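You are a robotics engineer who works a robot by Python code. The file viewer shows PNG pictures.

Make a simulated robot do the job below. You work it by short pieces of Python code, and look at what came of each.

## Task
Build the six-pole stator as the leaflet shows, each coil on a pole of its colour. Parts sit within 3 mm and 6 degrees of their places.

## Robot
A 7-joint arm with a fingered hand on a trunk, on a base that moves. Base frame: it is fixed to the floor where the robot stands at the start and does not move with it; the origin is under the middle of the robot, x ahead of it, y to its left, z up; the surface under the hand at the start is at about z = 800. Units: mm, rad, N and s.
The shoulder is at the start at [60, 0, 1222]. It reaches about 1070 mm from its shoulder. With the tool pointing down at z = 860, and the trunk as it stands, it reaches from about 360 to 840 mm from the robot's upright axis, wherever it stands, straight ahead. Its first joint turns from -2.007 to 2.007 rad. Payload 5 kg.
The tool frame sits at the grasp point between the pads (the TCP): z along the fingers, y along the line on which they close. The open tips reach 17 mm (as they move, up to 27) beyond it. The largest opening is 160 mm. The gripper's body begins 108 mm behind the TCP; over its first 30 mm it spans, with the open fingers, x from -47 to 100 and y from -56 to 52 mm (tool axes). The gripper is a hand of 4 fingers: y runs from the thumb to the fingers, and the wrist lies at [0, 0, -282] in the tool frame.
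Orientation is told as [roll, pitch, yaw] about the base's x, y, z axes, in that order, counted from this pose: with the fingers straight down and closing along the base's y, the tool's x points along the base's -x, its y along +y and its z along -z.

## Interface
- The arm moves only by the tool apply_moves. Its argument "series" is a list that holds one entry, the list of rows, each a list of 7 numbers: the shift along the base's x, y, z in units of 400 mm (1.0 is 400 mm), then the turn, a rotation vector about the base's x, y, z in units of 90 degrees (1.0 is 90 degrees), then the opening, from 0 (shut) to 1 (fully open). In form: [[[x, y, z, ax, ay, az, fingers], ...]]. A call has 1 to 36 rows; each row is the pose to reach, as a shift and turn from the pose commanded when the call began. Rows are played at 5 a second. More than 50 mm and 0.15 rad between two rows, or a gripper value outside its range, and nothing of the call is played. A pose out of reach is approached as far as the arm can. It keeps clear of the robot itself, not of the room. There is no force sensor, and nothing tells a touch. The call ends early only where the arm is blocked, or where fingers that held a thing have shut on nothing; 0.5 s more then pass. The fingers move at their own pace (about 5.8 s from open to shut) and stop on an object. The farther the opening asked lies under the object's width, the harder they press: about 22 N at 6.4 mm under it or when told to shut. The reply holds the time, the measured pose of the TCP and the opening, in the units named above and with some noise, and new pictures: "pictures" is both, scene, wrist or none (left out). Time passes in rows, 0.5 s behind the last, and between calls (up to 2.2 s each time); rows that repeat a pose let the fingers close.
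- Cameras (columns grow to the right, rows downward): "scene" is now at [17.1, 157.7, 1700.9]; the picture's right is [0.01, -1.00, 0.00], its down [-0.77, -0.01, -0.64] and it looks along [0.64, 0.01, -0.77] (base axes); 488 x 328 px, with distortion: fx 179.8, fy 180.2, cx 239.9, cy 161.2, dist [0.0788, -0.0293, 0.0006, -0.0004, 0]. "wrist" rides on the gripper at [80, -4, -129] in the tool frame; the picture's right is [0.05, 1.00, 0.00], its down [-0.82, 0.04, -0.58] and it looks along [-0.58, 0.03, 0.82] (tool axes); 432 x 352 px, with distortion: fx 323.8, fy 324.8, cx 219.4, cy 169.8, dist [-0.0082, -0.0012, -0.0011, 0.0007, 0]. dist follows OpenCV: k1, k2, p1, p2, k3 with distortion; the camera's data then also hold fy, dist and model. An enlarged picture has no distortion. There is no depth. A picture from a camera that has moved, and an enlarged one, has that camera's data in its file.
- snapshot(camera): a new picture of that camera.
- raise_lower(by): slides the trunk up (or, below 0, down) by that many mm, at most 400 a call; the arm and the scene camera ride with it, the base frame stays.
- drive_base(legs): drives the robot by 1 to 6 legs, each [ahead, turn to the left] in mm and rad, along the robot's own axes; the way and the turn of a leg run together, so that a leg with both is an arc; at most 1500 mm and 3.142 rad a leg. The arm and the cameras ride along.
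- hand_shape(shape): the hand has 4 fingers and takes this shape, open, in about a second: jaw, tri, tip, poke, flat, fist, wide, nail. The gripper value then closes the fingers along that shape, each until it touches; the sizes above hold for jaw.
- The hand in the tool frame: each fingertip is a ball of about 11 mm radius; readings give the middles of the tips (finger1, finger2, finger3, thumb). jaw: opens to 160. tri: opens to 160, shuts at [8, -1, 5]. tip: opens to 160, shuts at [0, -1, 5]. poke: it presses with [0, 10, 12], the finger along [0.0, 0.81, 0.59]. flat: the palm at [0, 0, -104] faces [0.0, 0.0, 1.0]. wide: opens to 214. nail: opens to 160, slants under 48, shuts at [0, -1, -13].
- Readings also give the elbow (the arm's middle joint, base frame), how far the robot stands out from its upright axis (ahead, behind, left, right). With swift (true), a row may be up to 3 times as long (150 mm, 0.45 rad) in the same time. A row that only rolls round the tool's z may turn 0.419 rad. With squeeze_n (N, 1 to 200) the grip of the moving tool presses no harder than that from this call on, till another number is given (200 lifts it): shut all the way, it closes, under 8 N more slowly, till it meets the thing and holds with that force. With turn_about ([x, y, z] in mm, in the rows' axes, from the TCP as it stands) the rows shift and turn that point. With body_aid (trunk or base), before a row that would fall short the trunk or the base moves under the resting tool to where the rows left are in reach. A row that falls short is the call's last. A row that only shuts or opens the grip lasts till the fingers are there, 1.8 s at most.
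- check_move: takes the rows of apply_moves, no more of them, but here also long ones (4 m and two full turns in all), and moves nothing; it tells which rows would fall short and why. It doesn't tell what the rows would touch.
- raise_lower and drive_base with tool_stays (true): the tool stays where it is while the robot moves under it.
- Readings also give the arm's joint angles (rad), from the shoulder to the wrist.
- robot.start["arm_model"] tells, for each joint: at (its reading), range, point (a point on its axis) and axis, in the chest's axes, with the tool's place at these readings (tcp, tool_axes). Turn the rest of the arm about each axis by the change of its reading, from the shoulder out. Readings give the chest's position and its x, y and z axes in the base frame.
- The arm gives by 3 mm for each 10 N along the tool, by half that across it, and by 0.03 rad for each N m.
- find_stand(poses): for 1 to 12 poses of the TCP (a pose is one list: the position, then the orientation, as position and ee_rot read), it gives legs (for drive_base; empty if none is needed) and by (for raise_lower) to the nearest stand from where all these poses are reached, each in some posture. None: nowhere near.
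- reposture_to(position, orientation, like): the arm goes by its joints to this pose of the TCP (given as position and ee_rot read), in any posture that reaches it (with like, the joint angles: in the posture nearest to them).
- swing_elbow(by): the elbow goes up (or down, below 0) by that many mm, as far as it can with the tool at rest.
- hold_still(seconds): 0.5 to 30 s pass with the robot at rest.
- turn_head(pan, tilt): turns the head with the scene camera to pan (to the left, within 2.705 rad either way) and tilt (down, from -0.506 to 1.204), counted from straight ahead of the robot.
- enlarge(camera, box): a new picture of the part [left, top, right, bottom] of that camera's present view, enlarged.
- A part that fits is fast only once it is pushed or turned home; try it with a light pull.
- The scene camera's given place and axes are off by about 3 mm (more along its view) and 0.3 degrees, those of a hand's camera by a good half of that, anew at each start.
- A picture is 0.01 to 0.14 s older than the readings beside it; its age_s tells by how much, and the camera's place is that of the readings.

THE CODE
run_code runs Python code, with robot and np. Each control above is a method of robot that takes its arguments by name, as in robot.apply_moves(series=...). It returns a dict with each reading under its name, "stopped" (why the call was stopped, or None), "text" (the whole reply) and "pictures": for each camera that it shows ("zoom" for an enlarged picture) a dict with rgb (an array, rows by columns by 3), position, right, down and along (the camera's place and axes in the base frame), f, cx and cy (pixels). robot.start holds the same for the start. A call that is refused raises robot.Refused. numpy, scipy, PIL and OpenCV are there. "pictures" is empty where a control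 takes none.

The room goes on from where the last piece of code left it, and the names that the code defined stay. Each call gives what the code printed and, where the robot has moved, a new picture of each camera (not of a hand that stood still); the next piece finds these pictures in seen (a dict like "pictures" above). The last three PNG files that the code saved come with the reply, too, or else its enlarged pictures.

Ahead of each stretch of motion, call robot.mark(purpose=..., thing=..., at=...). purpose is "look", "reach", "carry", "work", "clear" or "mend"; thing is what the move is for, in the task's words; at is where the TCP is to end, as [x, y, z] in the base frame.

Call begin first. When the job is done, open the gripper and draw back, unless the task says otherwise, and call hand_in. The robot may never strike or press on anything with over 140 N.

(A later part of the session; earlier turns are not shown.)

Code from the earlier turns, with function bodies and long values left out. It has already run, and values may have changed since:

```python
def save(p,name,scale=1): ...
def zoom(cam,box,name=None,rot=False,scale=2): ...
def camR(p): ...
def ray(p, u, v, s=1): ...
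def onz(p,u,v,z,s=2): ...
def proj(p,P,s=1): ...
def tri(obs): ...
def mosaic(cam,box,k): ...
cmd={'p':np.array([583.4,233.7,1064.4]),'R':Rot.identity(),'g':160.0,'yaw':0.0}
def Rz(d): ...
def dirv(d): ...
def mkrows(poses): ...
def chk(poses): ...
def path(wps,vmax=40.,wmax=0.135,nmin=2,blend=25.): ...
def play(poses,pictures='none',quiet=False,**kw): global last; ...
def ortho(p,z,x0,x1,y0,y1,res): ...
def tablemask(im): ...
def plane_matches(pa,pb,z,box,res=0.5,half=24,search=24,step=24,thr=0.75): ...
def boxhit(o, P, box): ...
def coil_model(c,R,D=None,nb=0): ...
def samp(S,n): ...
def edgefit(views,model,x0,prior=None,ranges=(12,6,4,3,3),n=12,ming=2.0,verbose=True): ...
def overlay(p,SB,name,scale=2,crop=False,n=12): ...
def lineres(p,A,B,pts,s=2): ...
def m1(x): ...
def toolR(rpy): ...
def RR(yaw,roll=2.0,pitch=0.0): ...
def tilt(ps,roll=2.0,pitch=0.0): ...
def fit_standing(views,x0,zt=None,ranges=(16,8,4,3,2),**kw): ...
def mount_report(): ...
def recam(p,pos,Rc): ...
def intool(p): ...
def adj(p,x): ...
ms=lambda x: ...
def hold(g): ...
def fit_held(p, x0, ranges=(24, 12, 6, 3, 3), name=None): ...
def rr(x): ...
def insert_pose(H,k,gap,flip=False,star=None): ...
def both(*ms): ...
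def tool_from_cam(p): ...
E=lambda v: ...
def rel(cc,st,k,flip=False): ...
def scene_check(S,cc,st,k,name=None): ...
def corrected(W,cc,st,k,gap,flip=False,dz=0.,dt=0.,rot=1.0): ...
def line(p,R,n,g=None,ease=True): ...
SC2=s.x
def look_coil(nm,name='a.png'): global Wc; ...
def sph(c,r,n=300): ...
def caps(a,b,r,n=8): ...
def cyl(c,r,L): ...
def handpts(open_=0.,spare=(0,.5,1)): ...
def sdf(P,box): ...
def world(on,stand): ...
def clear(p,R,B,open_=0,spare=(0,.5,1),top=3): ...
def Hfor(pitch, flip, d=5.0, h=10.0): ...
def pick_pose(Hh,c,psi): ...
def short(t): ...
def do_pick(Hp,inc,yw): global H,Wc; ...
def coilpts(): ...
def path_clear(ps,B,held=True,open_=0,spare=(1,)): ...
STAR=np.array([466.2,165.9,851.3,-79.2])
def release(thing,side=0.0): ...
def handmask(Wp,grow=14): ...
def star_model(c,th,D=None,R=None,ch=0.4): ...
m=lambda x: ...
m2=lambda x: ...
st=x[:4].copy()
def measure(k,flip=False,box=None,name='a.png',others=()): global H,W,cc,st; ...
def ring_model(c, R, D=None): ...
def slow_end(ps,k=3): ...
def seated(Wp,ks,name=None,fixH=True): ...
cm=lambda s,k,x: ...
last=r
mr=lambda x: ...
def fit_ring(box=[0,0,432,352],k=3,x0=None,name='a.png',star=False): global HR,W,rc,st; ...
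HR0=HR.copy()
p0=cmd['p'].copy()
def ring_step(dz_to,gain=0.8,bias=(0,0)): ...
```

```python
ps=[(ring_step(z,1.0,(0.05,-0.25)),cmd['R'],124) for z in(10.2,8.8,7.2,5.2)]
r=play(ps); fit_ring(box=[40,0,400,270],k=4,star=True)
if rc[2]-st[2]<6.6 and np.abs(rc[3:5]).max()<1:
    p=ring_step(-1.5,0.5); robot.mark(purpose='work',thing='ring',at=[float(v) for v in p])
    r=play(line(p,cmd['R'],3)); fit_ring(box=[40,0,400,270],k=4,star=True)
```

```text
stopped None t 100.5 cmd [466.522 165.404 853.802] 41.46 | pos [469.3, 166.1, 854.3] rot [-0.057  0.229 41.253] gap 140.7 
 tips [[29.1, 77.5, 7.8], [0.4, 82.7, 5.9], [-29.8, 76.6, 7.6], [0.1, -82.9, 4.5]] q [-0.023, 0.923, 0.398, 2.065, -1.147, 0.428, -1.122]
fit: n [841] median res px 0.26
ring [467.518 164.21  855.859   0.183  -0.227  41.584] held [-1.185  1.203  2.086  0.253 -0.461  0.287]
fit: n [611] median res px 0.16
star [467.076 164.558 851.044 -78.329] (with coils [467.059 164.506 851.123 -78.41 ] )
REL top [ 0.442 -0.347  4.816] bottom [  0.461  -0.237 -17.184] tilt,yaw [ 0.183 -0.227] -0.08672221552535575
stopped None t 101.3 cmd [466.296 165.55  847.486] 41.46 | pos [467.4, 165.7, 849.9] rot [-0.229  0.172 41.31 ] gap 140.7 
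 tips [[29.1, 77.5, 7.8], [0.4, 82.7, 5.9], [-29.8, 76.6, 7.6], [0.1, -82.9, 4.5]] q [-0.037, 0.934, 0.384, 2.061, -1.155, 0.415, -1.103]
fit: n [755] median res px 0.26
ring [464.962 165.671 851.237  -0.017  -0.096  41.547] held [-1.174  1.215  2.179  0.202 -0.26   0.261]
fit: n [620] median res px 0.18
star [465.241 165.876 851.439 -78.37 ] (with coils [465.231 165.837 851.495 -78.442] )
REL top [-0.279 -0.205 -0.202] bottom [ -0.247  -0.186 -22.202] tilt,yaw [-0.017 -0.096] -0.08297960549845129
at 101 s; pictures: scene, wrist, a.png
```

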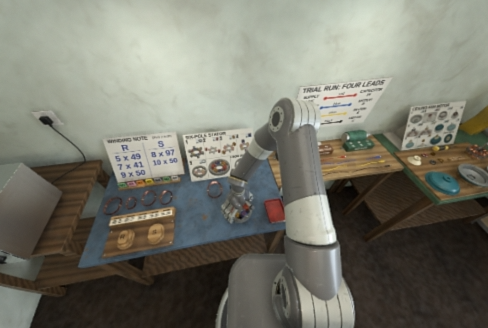

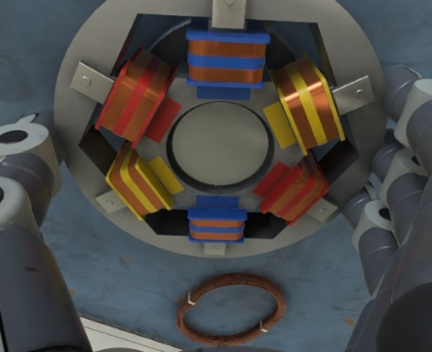

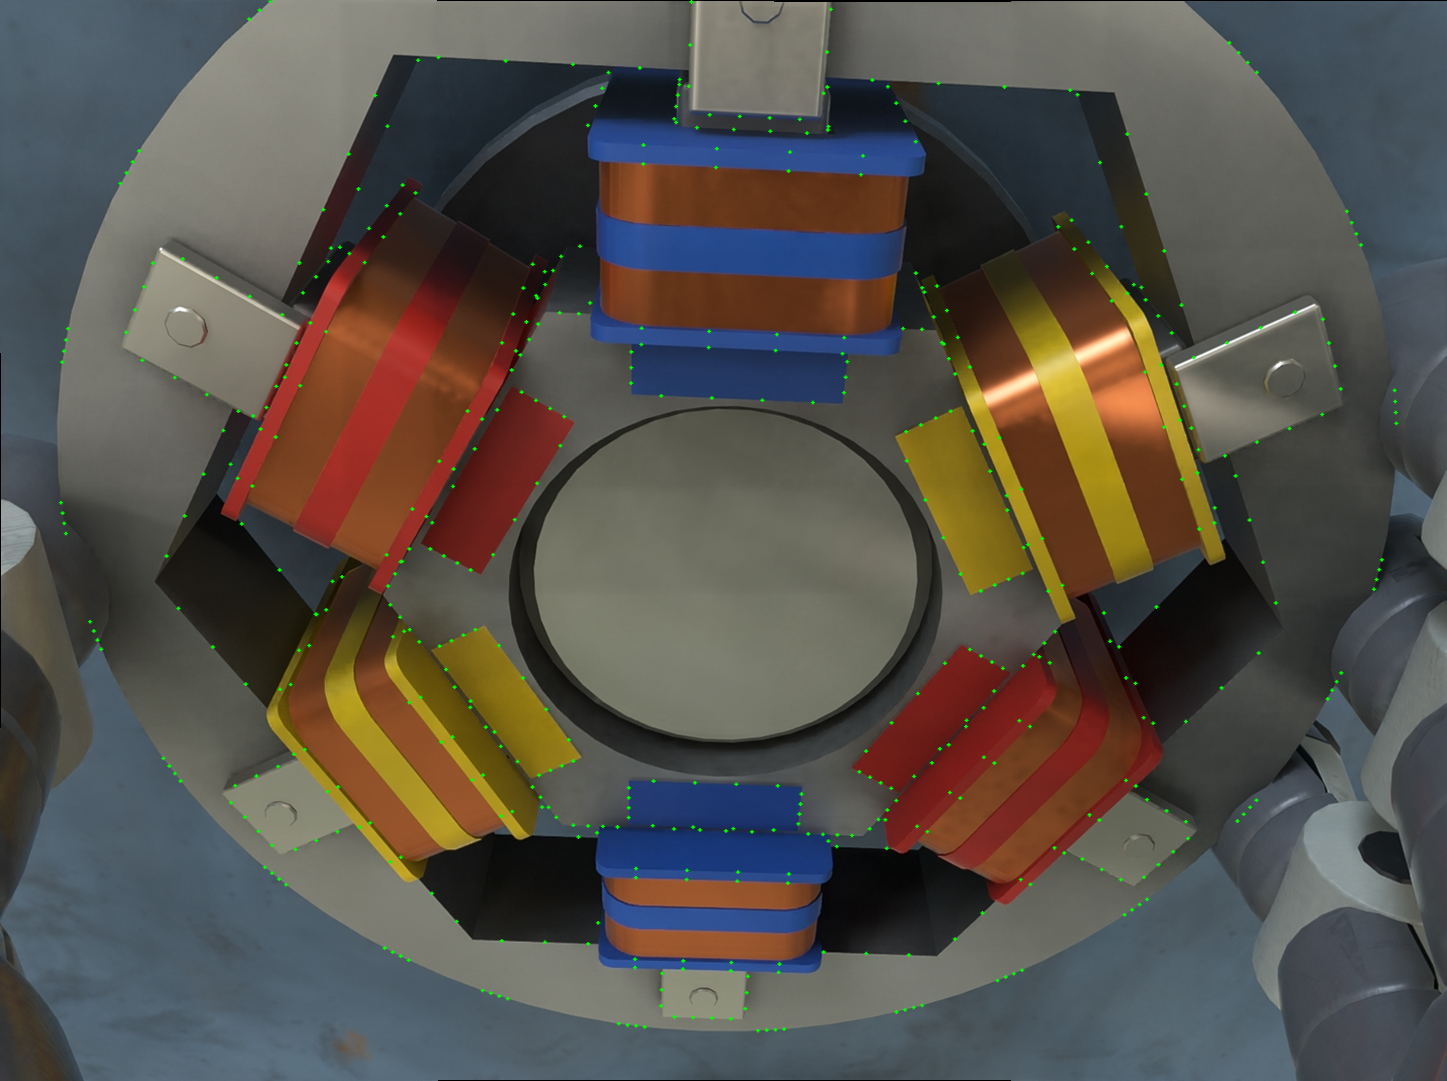

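```python
pe=cmd['p']+dirv(41.5)*20+[0,0,130]
robot.mark(purpose='clear',thing='ring',at=[float(v) for v in pe])
p0=cmd['p'].copy()
ps=hold(160)+[(p0+dirv(41.5)*d+[0,0,z],cmd['R'],160) for d,z in((0,8),(0,24),(2,50),(9,85),(16,114),(20,130))]
r=play(ps)
Wf=mosaic('wrist',[120,0,315,150],5)
cm=lambda s,k,d=(0,0),D=None: coil_model(s[:3]+Rz(s[3]+60*k).apply([43+d[0],d[1],-11.28]),Rz(s[3]+60*k),D)
def final(Wp,name,sc=1,rg=(20,12)):
    ma=lambda s: both(star_model(s[:3],s[3]),ring_model(s[:3],Rz(s[3])),*[cm(s,k) for k in range(6)])
    s2=edgefit([Wp],lambda x:ma(np.r_[x,STAR[2:]]),STAR[:2],ranges=rg,verbose=False,n=4)
    s=edgefit([Wp],ma,np.r_[s2,STAR[2:]],ranges=(8,5,3),verbose=False,n=4)
    mb=lambda x: both(star_model(x[:3],x[3]),ring_model(x[:3]+x[4:7],E([x[7],x[8],x[3]+x[9]])),*[cm(x,k,(x[10+k],0)) for k in range(6)])
    x=edgefit([Wp],mb,np.r_[s,np.zeros(12)],ranges=(4,3,2),n=8)
    print('star',x[:4],'ring offset',x[4:7],'tilt/yaw',x[7:10],'coils out',x[10:]); save(Wp,name,sc)
final(Wf,'a.png')
z=zoom('scene',[214,190,262,230]); final(adj(z,SC2),'b.png',2,(8,5))
z=zoom('scene',[70,110,300,270],'c.png')
```

```text
stopped None t 104.0 cmd [481.275 178.803 977.486] 41.46 | pos [480.9, 178.3, 977.2] rot [-0.229  0.057 41.31 ] gap 160.3 
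 tips [[29.6, 89.5, 6.2], [-0.5, 91.3, 6.4], [-29.9, 90.2, 6.2], [-0.2, -93.0, 3.3]] q [0.152, 0.696, 0.649, 2.094, -0.944, 0.698, -1.429]
fit: n [717] median res px 0.21
star [467.468 164.404 851.436 -78.369] ring offset [-0.236 -0.356 -0.378] tilt/yaw [0.077 0.198 0.07 ] coils out [-0.059  0.159  0.028 -0.063  0.062  0.   ]
fit: n [1100] median res px 0.26
star [463.521 165.953 856.717 -78.405] ring offset [ 0.935 -0.301 -2.555] tilt/yaw [-0.038  0.08   0.022] coils out [ 0.494  0.076  0.084 -0.065  0.066  0.106]
at 104 s; pictures: scene, wrist, a.png, b.png, c.png
```

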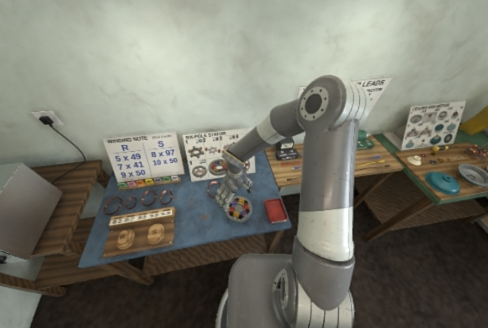

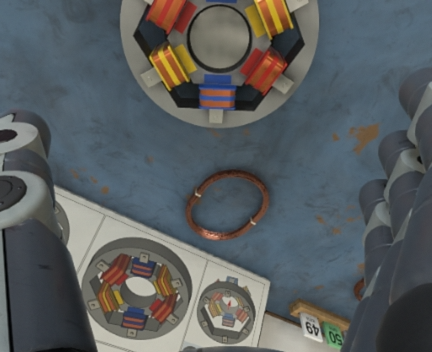

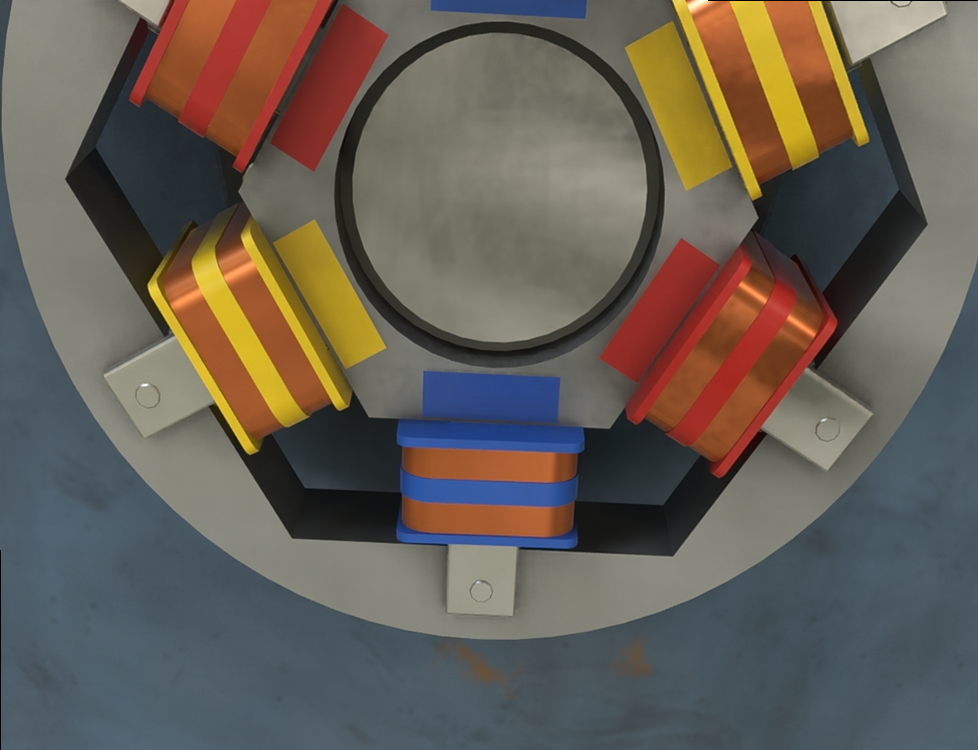

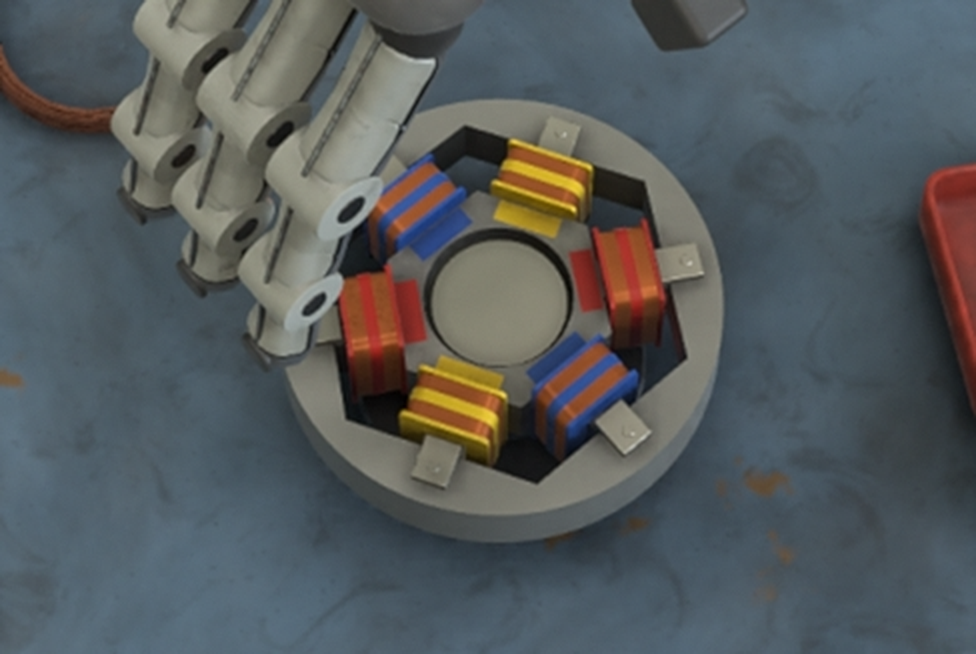

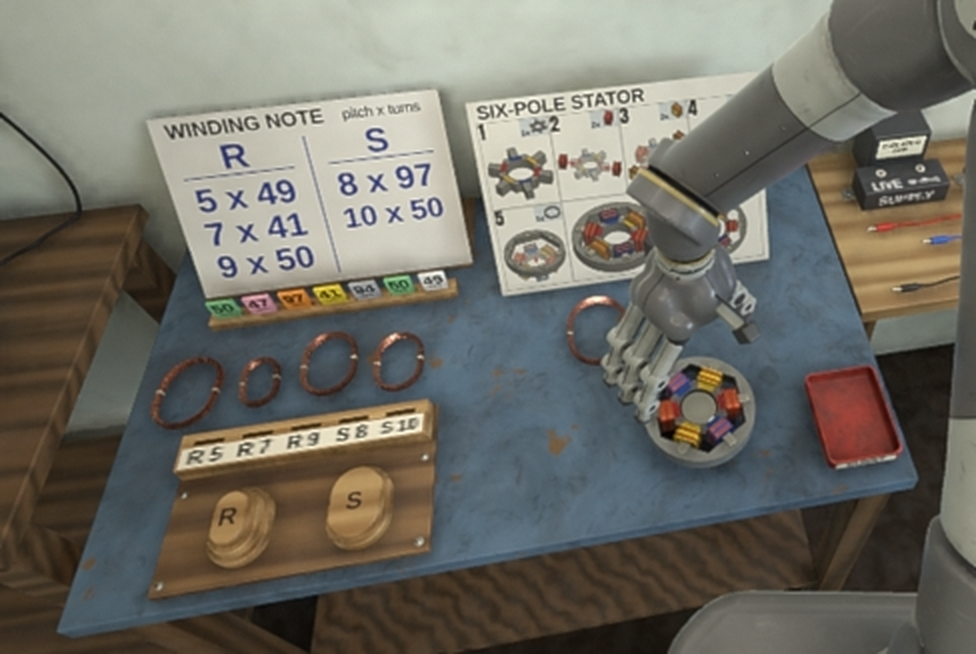

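Request:
hand_in()

```text
Handed in.
```

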